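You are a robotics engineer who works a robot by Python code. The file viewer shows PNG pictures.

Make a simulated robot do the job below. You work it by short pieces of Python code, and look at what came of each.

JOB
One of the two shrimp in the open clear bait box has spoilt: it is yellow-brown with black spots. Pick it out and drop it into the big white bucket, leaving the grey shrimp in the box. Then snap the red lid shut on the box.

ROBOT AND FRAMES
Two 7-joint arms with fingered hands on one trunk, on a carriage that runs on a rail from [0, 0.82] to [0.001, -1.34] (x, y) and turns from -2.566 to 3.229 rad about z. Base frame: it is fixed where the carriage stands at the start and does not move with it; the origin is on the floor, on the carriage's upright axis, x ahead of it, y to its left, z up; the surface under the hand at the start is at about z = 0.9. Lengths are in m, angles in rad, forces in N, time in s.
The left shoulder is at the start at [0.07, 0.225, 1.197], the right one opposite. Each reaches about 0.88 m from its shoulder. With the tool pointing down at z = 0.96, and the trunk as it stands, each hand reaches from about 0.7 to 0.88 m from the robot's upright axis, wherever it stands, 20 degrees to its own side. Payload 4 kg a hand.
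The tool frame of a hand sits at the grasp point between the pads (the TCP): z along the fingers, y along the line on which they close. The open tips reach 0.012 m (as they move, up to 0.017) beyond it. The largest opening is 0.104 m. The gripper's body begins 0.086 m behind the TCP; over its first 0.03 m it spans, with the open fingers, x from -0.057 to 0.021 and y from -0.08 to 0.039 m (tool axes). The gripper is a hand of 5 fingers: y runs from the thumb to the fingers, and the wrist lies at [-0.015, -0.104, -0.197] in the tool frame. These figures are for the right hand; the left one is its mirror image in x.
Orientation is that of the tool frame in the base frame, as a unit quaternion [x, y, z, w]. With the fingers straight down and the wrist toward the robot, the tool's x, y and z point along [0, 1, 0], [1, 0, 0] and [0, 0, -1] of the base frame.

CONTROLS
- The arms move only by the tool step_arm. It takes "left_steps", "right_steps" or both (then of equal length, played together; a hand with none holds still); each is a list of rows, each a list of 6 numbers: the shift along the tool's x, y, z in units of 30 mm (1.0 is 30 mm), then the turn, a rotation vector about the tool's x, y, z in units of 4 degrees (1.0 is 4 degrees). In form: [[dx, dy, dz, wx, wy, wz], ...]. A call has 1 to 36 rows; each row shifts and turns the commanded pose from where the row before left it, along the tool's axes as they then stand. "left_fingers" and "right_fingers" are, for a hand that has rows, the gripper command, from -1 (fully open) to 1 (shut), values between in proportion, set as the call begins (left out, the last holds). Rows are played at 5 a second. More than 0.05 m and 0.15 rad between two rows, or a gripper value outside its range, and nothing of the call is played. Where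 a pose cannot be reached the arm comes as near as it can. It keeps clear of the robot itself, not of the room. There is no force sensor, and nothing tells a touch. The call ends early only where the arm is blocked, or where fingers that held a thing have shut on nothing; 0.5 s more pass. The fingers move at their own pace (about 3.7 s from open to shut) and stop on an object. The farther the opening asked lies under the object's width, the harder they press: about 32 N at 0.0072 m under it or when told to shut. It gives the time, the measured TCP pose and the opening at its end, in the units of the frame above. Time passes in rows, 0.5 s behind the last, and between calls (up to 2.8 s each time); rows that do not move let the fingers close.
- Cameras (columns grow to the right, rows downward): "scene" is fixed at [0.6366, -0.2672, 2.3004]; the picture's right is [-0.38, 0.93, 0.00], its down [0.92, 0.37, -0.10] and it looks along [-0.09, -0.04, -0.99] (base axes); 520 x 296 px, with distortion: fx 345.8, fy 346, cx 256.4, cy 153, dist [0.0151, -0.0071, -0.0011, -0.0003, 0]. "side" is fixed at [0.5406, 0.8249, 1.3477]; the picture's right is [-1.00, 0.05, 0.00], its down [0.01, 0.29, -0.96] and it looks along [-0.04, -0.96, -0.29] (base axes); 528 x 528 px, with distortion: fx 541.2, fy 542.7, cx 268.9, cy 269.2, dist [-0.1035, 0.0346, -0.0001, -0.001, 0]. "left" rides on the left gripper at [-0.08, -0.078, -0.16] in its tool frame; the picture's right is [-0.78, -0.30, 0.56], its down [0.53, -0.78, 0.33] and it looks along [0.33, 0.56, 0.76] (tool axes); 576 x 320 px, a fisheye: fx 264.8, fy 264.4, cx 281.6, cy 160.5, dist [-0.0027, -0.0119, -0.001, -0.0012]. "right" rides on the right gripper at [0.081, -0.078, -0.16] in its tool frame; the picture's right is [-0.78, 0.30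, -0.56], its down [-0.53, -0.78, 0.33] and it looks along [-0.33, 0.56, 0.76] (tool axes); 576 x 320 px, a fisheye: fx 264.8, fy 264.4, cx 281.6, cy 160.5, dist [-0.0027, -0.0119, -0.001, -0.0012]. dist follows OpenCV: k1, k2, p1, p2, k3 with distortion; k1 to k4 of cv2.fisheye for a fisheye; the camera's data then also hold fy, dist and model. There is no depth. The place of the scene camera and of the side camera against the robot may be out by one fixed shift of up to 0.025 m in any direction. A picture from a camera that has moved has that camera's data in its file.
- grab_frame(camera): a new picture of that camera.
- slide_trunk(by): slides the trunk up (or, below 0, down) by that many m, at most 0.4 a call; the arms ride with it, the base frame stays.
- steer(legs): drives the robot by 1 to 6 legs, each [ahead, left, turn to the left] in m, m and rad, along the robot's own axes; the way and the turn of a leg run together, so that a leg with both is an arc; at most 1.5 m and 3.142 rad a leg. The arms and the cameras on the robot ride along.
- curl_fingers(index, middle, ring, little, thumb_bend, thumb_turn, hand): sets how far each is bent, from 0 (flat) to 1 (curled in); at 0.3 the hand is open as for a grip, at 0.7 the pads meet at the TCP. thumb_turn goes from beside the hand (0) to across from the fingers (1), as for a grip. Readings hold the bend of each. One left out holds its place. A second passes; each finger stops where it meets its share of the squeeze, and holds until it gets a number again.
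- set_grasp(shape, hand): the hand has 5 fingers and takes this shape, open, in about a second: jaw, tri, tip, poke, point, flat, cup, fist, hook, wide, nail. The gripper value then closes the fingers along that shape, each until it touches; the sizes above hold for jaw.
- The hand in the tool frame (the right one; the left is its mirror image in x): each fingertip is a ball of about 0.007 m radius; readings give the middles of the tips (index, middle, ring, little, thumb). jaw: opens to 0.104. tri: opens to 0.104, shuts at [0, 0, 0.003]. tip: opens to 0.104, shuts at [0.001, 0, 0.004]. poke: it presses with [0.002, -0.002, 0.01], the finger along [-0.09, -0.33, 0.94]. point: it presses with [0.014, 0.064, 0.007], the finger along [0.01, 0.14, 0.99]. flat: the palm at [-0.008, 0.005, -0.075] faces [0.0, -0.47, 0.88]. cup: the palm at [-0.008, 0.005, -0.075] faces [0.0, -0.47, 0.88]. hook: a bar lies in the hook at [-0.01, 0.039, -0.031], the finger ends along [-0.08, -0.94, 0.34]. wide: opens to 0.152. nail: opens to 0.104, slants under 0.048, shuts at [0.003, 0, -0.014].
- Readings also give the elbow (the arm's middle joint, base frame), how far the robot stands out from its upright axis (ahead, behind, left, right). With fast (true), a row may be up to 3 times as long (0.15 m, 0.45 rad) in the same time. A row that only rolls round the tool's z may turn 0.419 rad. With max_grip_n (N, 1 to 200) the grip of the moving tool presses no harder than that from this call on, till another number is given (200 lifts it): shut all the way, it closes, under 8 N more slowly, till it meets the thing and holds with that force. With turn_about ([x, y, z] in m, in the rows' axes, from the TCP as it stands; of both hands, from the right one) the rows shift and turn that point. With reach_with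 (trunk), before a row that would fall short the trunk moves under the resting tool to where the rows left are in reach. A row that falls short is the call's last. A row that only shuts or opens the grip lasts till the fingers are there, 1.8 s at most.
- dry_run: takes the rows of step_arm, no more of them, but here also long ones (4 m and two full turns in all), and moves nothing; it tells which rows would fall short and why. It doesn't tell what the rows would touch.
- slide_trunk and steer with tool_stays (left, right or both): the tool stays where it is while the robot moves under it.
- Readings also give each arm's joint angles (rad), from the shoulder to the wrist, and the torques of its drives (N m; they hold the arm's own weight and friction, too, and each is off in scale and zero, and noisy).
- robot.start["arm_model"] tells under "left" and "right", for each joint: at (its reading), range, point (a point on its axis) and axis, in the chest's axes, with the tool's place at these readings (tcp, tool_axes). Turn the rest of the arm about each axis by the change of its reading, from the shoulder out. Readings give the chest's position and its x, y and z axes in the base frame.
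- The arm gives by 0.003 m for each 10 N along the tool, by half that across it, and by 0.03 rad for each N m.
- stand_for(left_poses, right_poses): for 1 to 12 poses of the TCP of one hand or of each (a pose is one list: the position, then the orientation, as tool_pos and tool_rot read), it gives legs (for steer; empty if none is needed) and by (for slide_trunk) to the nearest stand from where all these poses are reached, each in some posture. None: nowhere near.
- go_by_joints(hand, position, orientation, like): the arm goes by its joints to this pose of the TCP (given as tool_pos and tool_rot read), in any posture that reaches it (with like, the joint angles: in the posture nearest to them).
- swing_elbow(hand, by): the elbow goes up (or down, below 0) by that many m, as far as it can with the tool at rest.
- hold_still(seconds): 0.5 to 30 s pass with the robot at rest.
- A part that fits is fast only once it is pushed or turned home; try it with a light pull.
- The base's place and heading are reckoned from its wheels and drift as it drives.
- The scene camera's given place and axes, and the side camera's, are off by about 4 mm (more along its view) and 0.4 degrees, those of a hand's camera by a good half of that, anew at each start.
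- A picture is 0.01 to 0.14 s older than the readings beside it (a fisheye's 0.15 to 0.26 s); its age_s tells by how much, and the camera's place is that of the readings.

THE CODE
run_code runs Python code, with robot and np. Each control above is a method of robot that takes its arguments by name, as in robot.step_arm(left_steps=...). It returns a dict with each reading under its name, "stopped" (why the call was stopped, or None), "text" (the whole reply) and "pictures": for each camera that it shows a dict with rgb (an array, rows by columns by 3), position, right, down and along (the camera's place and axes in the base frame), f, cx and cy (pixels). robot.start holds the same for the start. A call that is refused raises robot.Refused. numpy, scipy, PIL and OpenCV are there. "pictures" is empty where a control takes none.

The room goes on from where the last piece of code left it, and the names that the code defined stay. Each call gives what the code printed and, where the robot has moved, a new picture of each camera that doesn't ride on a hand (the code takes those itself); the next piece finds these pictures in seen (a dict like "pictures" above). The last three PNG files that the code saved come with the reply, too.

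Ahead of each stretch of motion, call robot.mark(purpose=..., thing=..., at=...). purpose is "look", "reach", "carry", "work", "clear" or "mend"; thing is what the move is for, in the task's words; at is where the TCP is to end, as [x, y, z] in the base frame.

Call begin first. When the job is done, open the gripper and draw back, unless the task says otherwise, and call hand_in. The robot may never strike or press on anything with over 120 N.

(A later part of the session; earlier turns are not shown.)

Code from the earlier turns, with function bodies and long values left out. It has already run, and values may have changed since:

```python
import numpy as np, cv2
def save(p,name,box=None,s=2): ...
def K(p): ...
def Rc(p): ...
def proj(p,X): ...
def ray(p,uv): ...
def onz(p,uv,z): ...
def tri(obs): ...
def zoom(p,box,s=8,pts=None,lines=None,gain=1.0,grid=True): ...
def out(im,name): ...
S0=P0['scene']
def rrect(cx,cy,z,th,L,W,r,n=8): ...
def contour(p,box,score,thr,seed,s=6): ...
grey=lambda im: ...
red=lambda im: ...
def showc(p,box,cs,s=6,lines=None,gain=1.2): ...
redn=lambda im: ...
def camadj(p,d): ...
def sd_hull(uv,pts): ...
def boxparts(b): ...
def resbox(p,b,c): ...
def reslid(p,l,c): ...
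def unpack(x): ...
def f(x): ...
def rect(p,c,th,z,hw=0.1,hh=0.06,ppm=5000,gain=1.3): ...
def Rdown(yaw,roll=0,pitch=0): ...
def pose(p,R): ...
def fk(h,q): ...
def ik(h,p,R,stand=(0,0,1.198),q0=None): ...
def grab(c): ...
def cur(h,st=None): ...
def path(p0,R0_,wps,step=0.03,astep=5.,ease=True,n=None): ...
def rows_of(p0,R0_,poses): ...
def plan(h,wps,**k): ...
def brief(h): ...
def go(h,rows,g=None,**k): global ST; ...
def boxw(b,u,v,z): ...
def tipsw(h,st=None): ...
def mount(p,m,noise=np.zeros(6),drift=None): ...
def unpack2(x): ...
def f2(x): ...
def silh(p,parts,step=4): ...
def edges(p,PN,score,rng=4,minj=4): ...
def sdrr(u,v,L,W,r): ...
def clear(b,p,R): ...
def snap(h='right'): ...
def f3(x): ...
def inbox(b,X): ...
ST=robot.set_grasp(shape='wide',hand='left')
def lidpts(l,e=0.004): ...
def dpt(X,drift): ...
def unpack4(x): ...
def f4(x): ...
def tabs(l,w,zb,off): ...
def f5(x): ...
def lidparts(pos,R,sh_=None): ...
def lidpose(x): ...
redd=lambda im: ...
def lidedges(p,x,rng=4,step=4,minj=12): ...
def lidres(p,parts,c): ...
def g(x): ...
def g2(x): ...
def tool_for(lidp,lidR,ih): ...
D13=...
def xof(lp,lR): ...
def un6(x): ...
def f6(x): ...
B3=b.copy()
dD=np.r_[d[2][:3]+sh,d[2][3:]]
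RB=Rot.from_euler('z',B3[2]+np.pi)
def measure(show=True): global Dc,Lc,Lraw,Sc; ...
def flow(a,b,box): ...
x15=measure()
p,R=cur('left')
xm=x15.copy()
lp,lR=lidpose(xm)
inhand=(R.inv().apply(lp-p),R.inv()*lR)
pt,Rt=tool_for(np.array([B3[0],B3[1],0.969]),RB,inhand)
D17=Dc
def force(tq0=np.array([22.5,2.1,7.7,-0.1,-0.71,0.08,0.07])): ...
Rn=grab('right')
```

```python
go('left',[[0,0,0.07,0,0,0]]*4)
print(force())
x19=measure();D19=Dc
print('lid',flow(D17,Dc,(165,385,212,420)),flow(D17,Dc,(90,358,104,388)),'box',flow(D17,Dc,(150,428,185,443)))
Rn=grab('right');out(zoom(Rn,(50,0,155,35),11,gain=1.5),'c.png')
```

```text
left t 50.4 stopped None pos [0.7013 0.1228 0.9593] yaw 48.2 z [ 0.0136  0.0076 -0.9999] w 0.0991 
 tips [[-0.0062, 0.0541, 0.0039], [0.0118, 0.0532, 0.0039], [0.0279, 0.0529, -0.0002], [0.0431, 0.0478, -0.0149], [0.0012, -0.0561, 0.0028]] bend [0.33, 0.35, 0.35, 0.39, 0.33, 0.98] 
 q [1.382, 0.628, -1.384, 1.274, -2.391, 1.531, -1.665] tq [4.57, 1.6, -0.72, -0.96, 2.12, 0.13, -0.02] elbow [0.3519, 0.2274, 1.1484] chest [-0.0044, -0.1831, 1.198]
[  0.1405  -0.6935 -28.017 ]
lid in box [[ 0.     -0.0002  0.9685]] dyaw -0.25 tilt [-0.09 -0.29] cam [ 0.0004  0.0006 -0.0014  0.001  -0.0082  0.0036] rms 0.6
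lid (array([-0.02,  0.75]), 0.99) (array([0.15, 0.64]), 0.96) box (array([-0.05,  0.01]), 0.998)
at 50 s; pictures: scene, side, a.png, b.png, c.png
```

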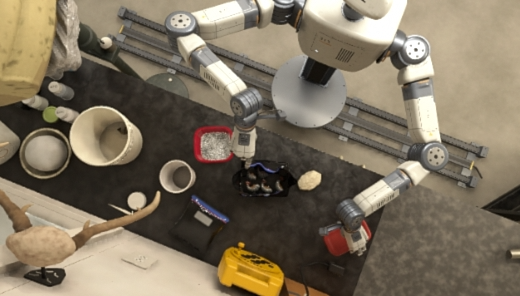

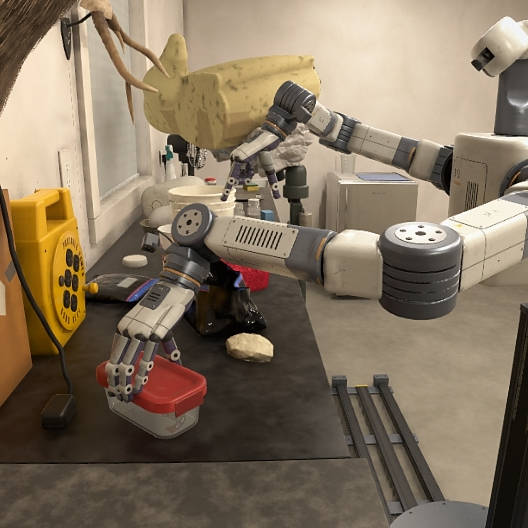

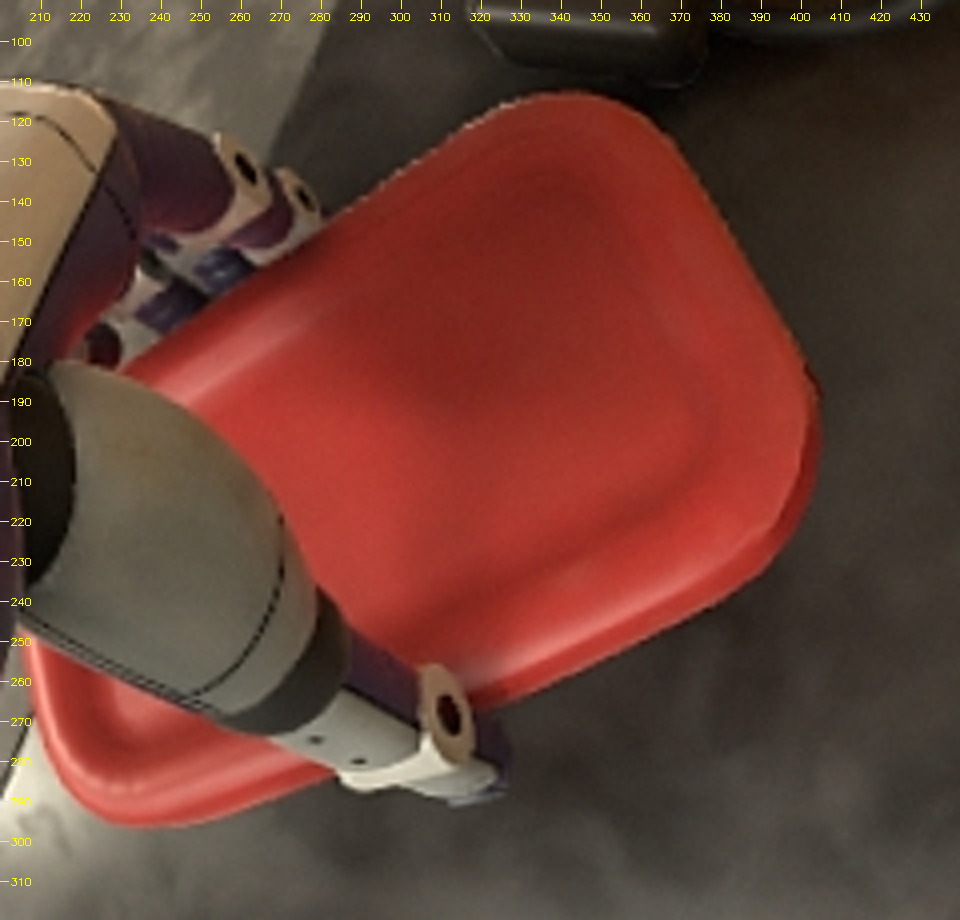

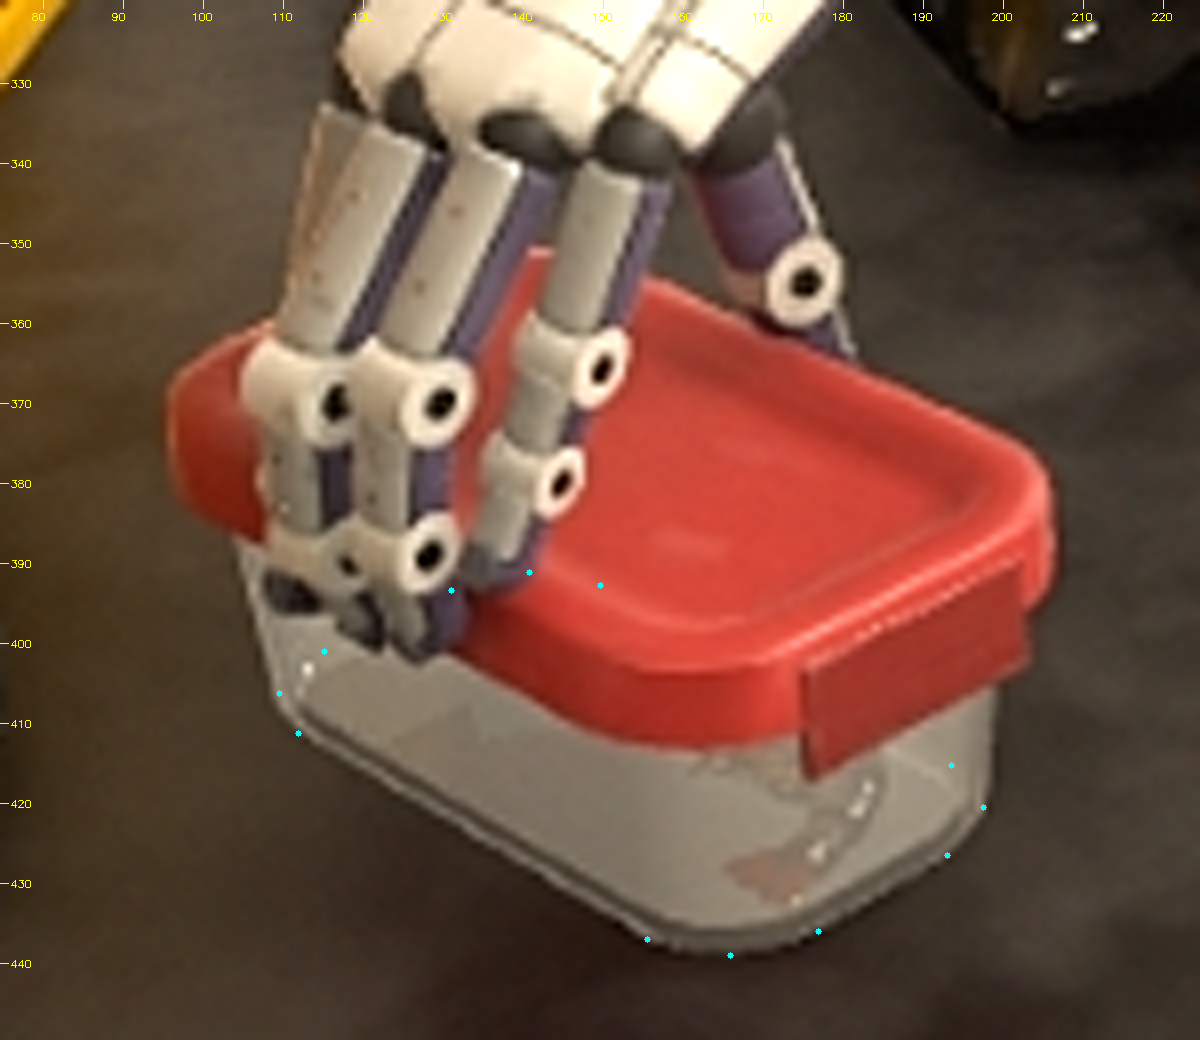

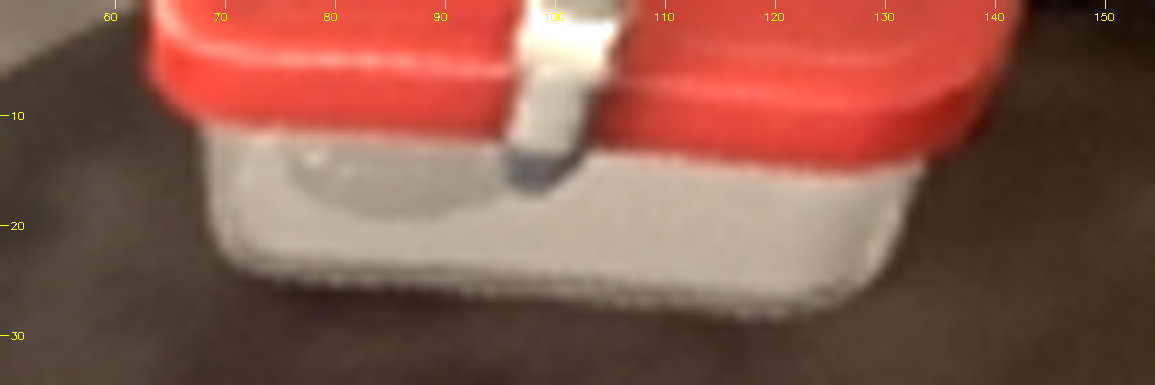

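```python
robot.mark(purpose='work',thing='red lid: light pull to check that it holds',at=[0.701,0.1227,0.969])
go('left',[[0,0,-0.18,0,0,0]]*4+[[0,0,-0.11,0,0,0]]*2)
print(force())
x20=measure();D20=Dc
print('lid',flow(D19,Dc,(165,385,212,420)),'box',flow(D19,Dc,(150,428,185,443)),flow(D19,Dc,(100,402,125,422)))
Rn=grab('right');out(zoom(Rn,(50,0,155,35),11,gain=1.5),'c.png')
```

```text
left t 52.1 stopped None pos [0.7007 0.1228 0.9685] yaw 48.2 z [-0.0046  0.0103 -0.9999] w 0.0937 
 tips [[-0.0062, 0.0541, 0.0039], [0.0118, 0.0532, 0.0039], [0.0279, 0.0529, -0.0002], [0.0431, 0.0478, -0.0149], [-0.0017, -0.0555, 0.0029]] bend [0.33, 0.35, 0.35, 0.39, 0.33, 0.98] 
 q [1.403, 0.632, -1.382, 1.285, -2.374, 1.559, -1.677] tq [23.56, 2.08, 8.2, -0.13, -0.79, 0.18, 0.01] elbow [0.3508, 0.2284, 1.1541] chest [-0.0007, -0.1813, 1.197]
[-0.2969  0.0201  1.7392]
lid in box [[0.0005 0.0015 0.974 ]] dyaw 0.54 tilt [-0.66 -0.34] cam [-0.0001  0.0008 -0.0022  0.0007 -0.0068  0.0042] rms 0.63
lid (array([-0.92, -3.44]), 0.976) box (array([-1.22, -2.65]), 0.941) (array([-1.92, -2.64]), 0.956)
at 52 s; pictures: scene, side, a.png, b.png, c.png
```

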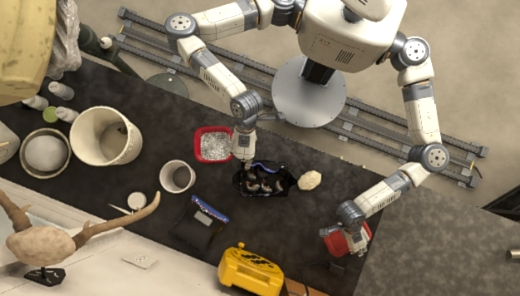

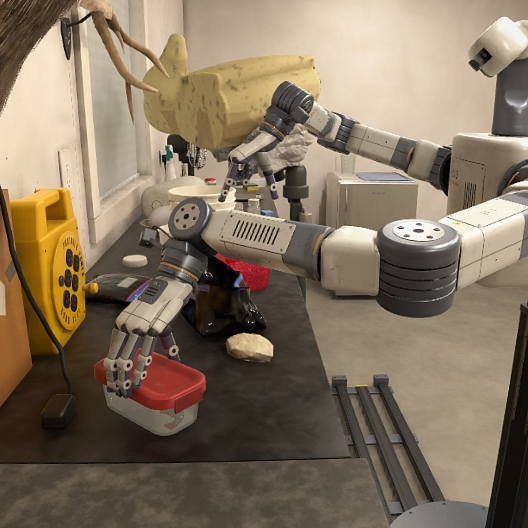

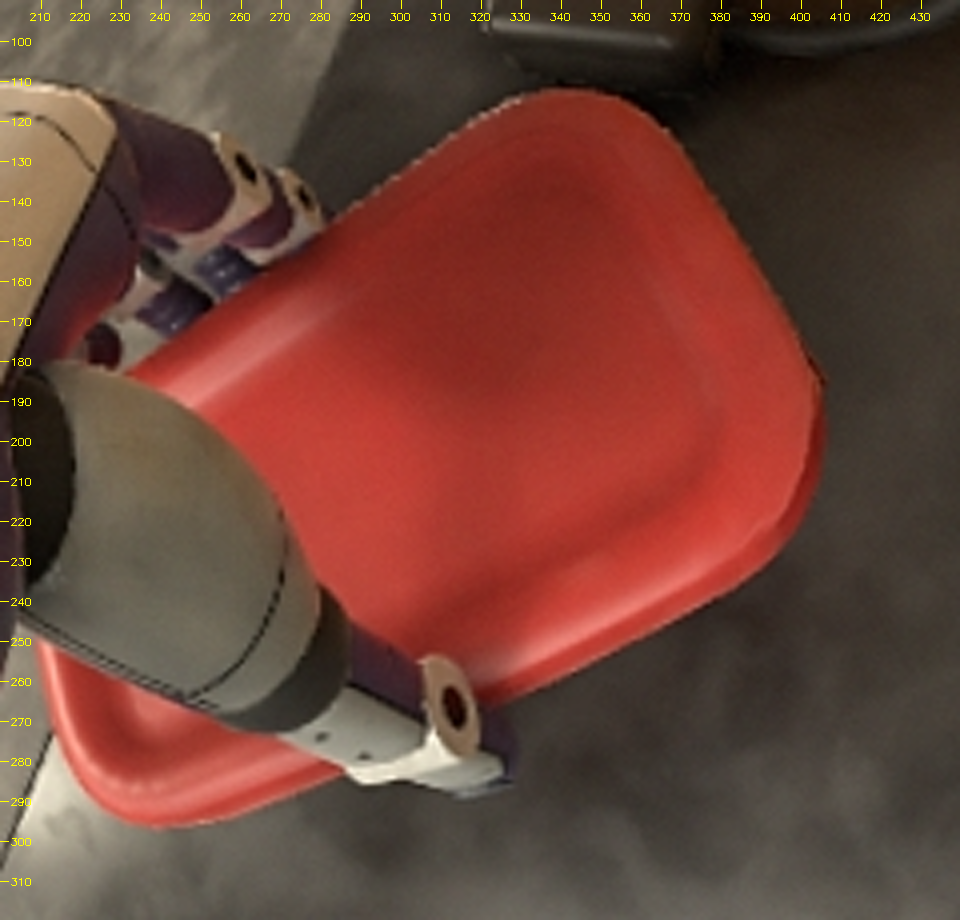

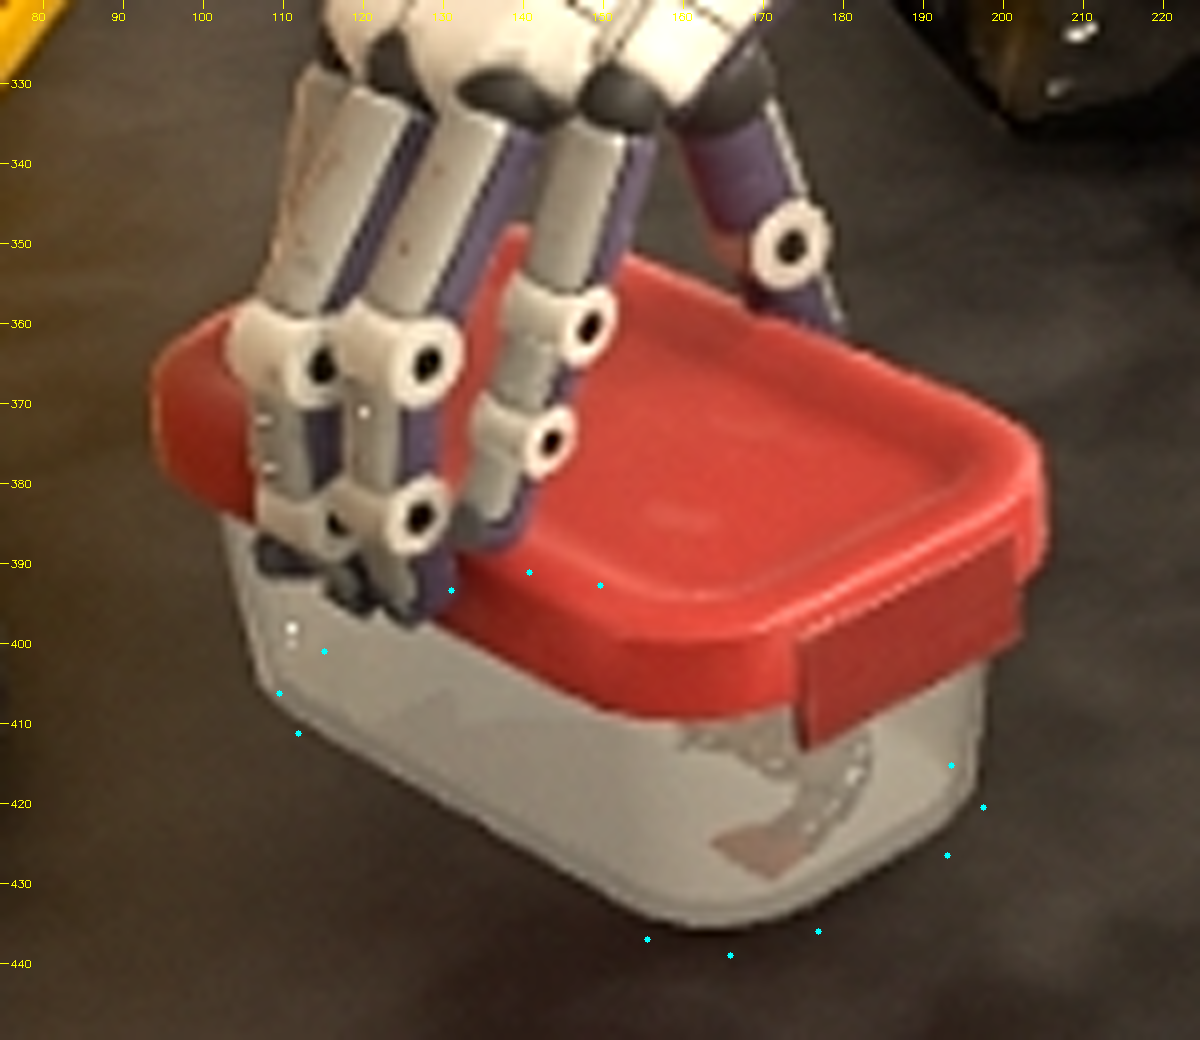

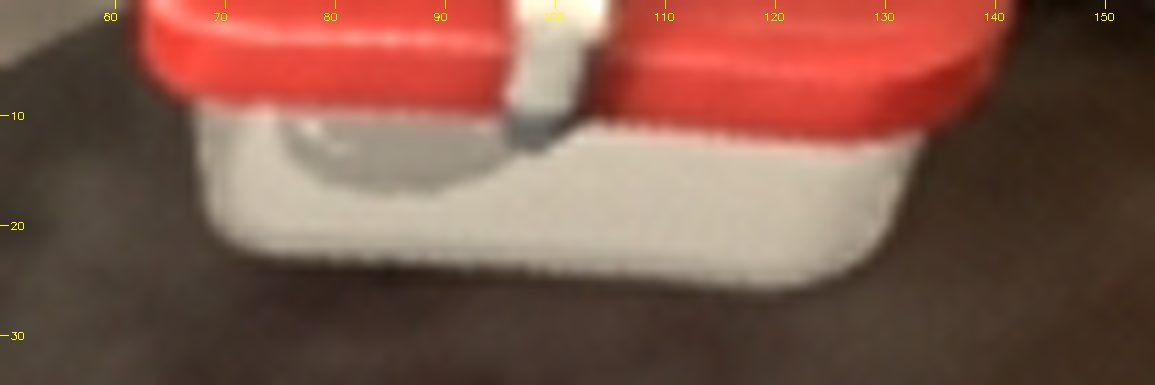

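```python
pa,Ra=lidpose(x19);pb_,Rb_=lidpose(x20)
P=np.array([boxw(B3,-0.065,0.030,B3[4]),boxw(B3,0.065,0.030,B3[4]),[0.6625,0.177,0.9065]])
print('rigid flow expected',proj(Dc,pb_+(Rb_*Ra.inv()).apply(P-pa))-proj(Dc,P),'tail seen',flow(D19,D20,(164,423,179,433)))
robot.mark(purpose='carry',thing='shut bait box back onto the bench',at=[0.7007,0.1228,0.962])
go('left',[[0,0,0.075,0,0,0]]*3);print(force())
robot.mark(purpose='clear',thing='red lid',at=[0.7007,0.1228,0.962])
go('left',[[0]*6],g=-0.65)
Dc=camadj(grab('side'),dD);D21=Dc
print('lid',flow(D19,Dc,(165,385,212,420)),'box',flow(D19,Dc,(150,428,185,443)),'tail',flow(D19,Dc,(164,423,179,433)));print(inbox(B3,tipsw('left')))
out(zoom(Dc,(75,320,225,450),8,gain=1.4),'a.png');out(zoom(grab('left'),(200,90,440,320),4,gain=1.5),'b.png')
```

```text
Traceback (most recent call last):
  File "code46", line 4, in <module>
    print('rigid flow expected',proj(Dc,pb_+(Rb_*Ra.inv()).apply(P-pa))-proj(Dc,P),'tail seen',flow(D19,D20,(164,423,179,433)))
                                                                                               ~~~~^^^^^^^^^^^^^^^^^^^^^^^^^^^
  File "code39", line 6, in flow
    cc,W=cv2.findTransformECC(A[box[1]:box[3],box[0]:box[2]].copy(),Bm,W,cv2.MOTION_TRANSLATION,(3,100,1e-5),None,1)
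         ~~~~~~~~~~~~~~~~~~~~^^^^^^^^^^^^^^^^^^^^^^^^^^^^^^^^^^^^^^^^^^^^^^^^^^^^^^^^^^^^^^^^^^^^^^^^^^^^^^^^^^^^^^^
cv2.error: OpenCV(4.12.0) /io/opencv/modules/video/src/ecc.cpp:589: error: (-7:Iterations do not converge) The algorithm stopped before its convergence. The correlation is going to be minimized. Images may be uncorrelated or non-overlapped in function 'findTransformECC'
at 52 s; pictures: none, as the robot has not moved
```

```python
print('rigid flow expected',proj(Dc,pb_+(Rb_*Ra.inv()).apply(P-pa))-proj(Dc,P))
robot.mark(purpose='carry',thing='shut bait box back onto the bench',at=[0.7007,0.1228,0.962])
go('left',[[0,0,0.075,0,0,0]]*3);print(force())
robot.mark(purpose='clear',thing='red lid',at=[0.7007,0.1228,0.962])
go('left',[[0]*6],g=-0.65)
Dc=camadj(grab('side'),dD);D21=Dc
out(zoom(Dc,(75,320,225,450),8,gain=1.4),'a.png');out(zoom(grab('left'),(200,90,440,320),4,gain=1.5),'b.png')
print(inbox(B3,tipsw('left')))
print('lid',flow(D19,Dc,(165,385,212,420)),'box',flow(D19,Dc,(150,428,185,443)))
```

```text
rigid flow expected [[-1.0896 -3.136 ]
 [-2.1496 -2.4313]
 [-1.1653 -3.0732]]
left t 53.0 stopped None pos [0.7017 0.1228 0.9632] yaw 48.2 z [-0.002   0.0115 -0.9999] w 0.0938 
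 tips [[-0.0062, 0.0541, 0.0039], [0.0111, 0.0537, 0.0037], [0.0266, 0.0522, 0.0002], [0.0431, 0.0478, -0.0149], [0.0001, -0.0549, 0.0036]] bend [0.33, 0.35, 0.35, 0.39, 0.33, 0.98] 
 q [1.396, 0.632, -1.386, 1.285, -2.377, 1.55, -1.672] tq [22.22, 2.84, 7.77, 0.24, -0.62, 0.28, 0.06] elbow [0.353, 0.2293, 1.1518] chest [-0.0008, -0.1813, 1.1971]
[-2.338   0.4711  0.6602]
left t 54.3 stopped None pos [0.7012 0.1228 0.9631] yaw 48.2 z [-0.002   0.0115 -0.9999] w 0.1258 
 tips [[-0.006, 0.0689, -0.0042], [0.012, 0.0701, -0.0023], [0.0285, 0.0702, -0.0056], [0.0429, 0.0637, -0.025], [-0.0005, -0.0705, -0.0038]] bend [0.24, 0.24, 0.23, 0.2, 0.0, 1.0] 
 q [1.396, 0.632, -1.386, 1.285, -2.377, 1.552, -1.672] tq [22.43, 2.37, 7.81, -0.04, -0.63, 0.15, 0.02] elbow [0.3517, 0.2287, 1.1534] chest [-0.0009, -0.1814, 1.197]
[[ 0.0125  0.0692  0.9677]
 [-0.0055  0.0704  0.966 ]
 [-0.022   0.0705  0.9695]
 [-0.0362  0.0639  0.989 ]
 [ 0.0066 -0.0702  0.9664]]
lid (array([-0.57,  0.14]), 0.989) box (array([-0.67,  0.24]), 0.992)
at 54 s; pictures: scene, side, a.png, b.png
```

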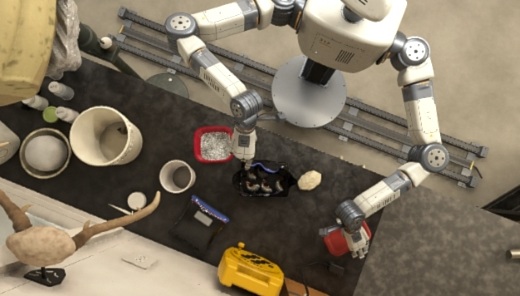

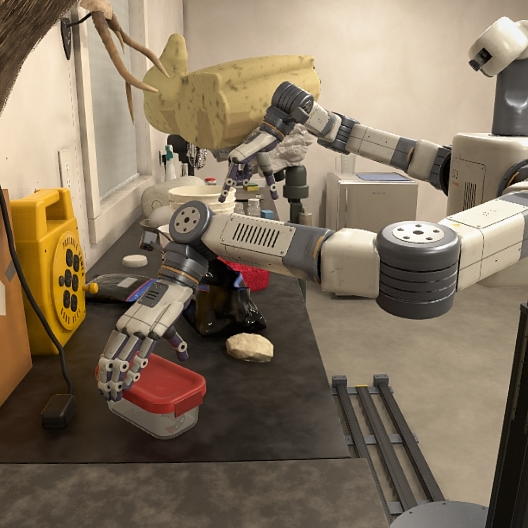

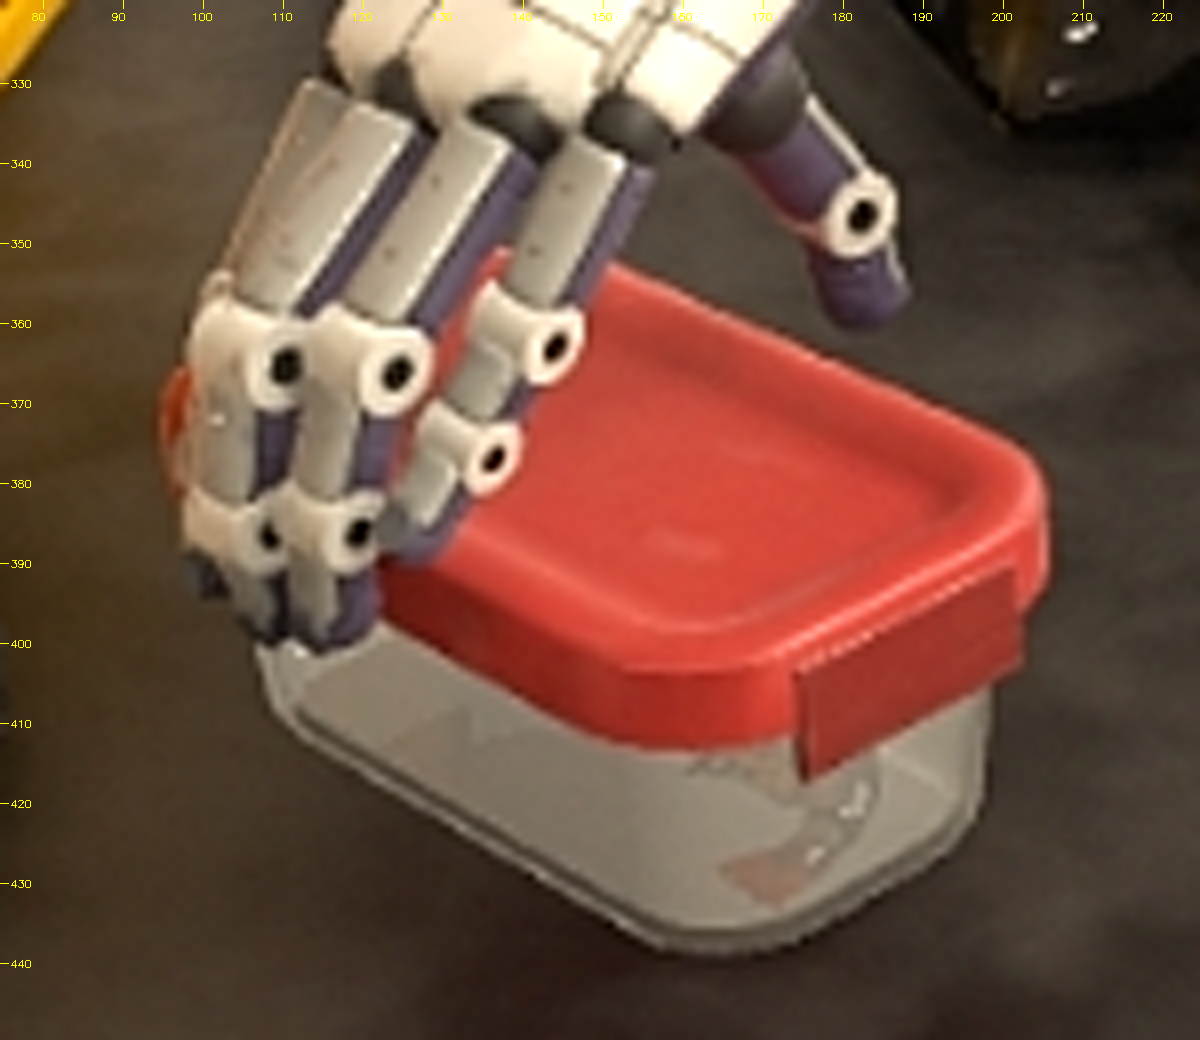

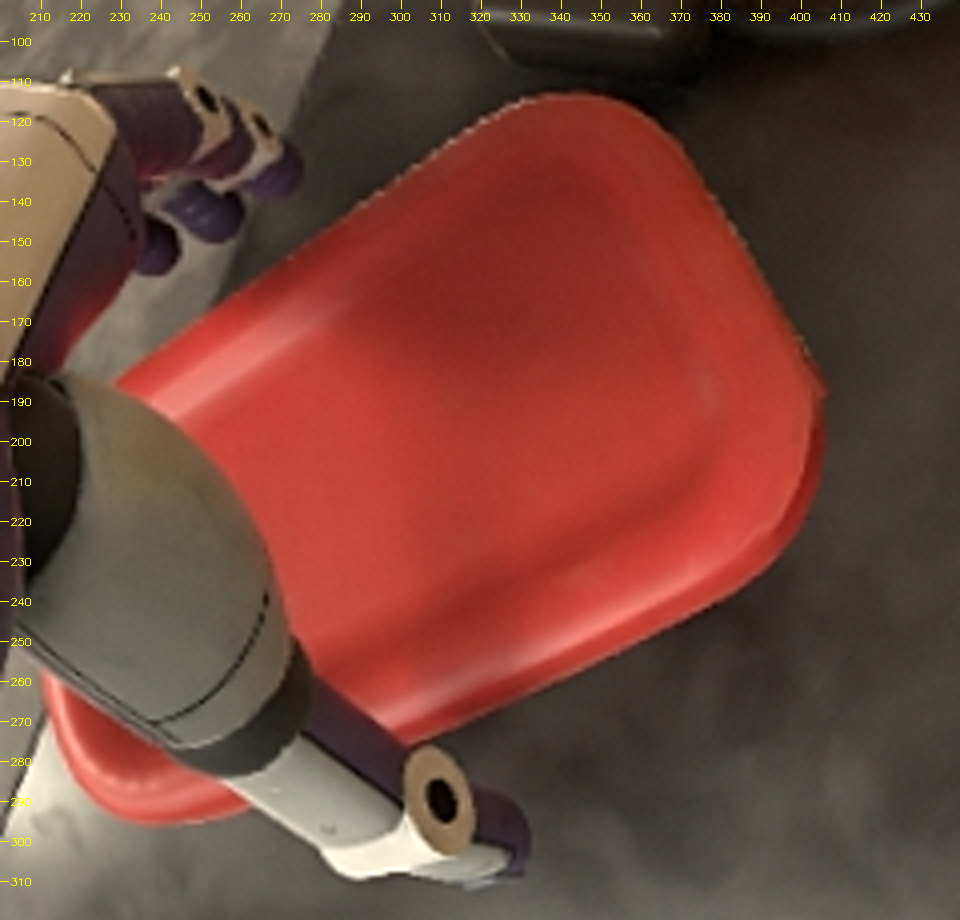

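```python
robot.mark(purpose='clear',thing='shut bait box',at=[0.56,0.12,1.14])
p,R=cur('left')
rows=plan('left',[(p+[0,0,0.055],R),(np.array([0.56,0.12,1.14]),Rdown(15))],step=0.03)
t=robot.dry_run(left_steps=rows)['text'];print(len(rows),t)
if t.startswith('every row'): go('left',rows,g=-1)
Df=grab('side');Sf=grab('scene');Lf=grab('left')
out(zoom(Df,(75,330,225,450),7,gain=1.4),'a.png')
out(np.vstack([zoom(S0,(0,70,450,296),3,grid=False),zoom(Sf,(0,70,450,296),3,grid=False)]),'b.png')
out(np.hstack([zoom(Sf,(65,100,150,170),8,gain=1.2),cv2.resize(Lf['rgb'],None,fx=1.75,fy=1.75)]),'c.png')
```

```text
11 every row is in reach
left fingertips at the last pose, as now bent (base frame): [[0.629, 0.132, 1.144], [0.626, 0.15, 1.143], [0.622, 0.165, 1.146], [0.612, 0.178, 1.164], [0.494, 0.102, 1.144]]
left t 57.0 stopped None pos [0.5618 0.1203 1.1391] yaw 15.3 z [-0.0056 -0.0008 -1.    ] w 0.1507 
 tips [[-0.0058, 0.0831, -0.0135], [0.0105, 0.0835, -0.0129], [0.0283, 0.0826, -0.0169], [0.0455, 0.0756, -0.0352], [0.0008, -0.0831, -0.0154]] bend [0.14, 0.16, 0.13, 0.0, 0.0, 1.0] 
 q [1.618, 1.038, -1.194, 1.901, -1.988, 1.655, -2.117] tq [17.37, 0.82, 8.49, -1.29, -0.45, -0.09, 0.1] elbow [0.2608, 0.3255, 1.2139] chest [-0.001, -0.1814, 1.197]
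at 57 s; pictures: scene, side, a.png, b.png, c.png
```

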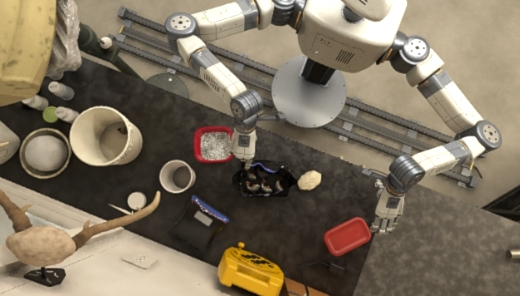

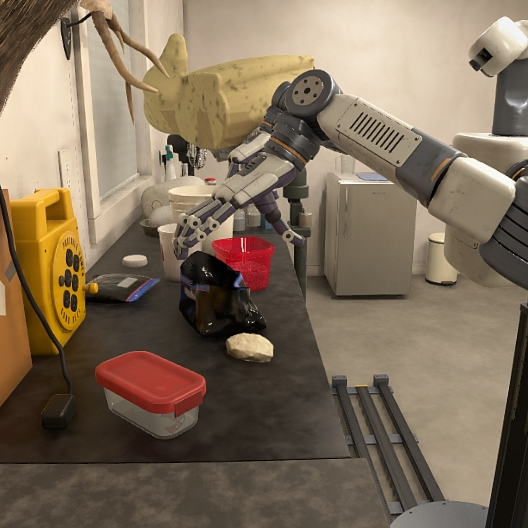

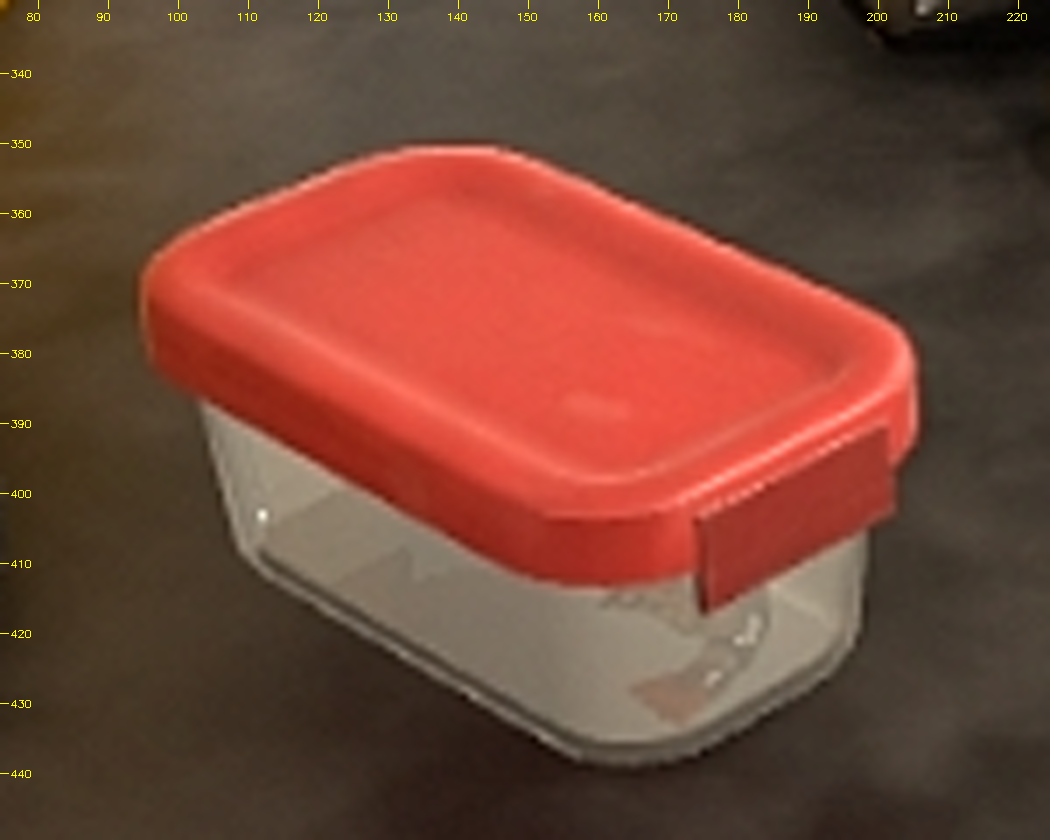

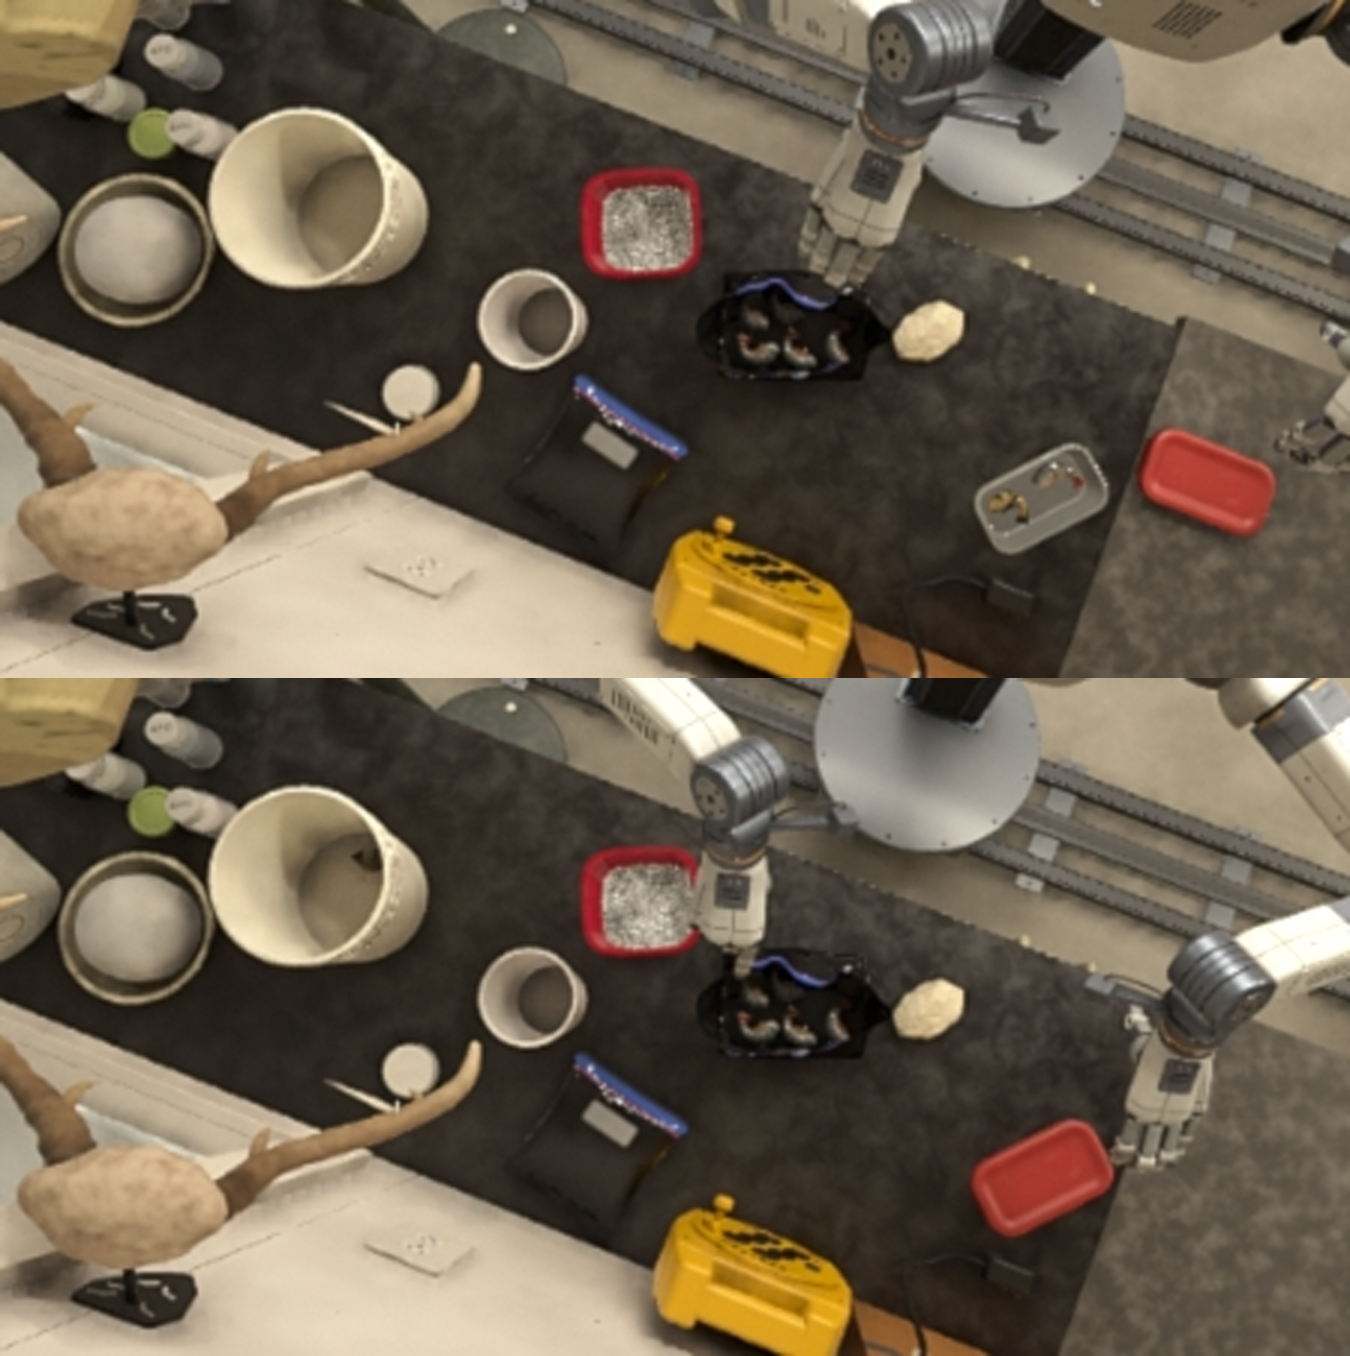

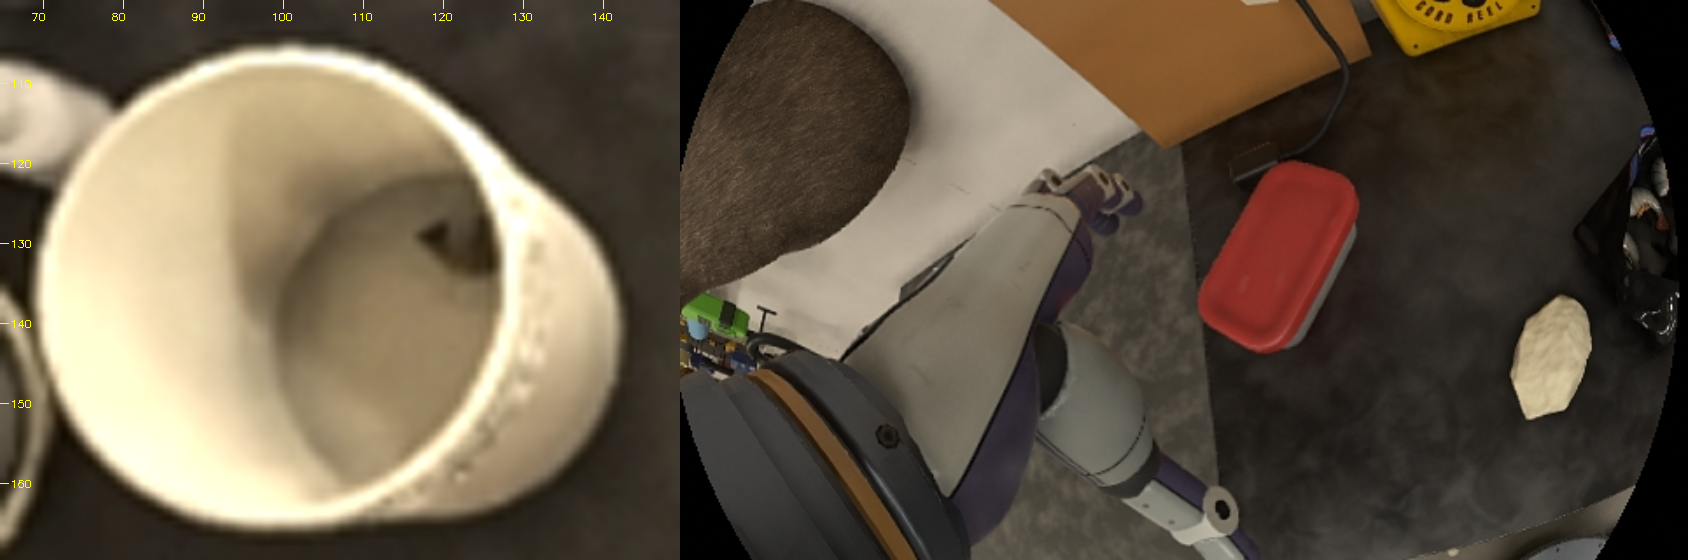

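Request:
hand_in()

```text
Handed in.
```

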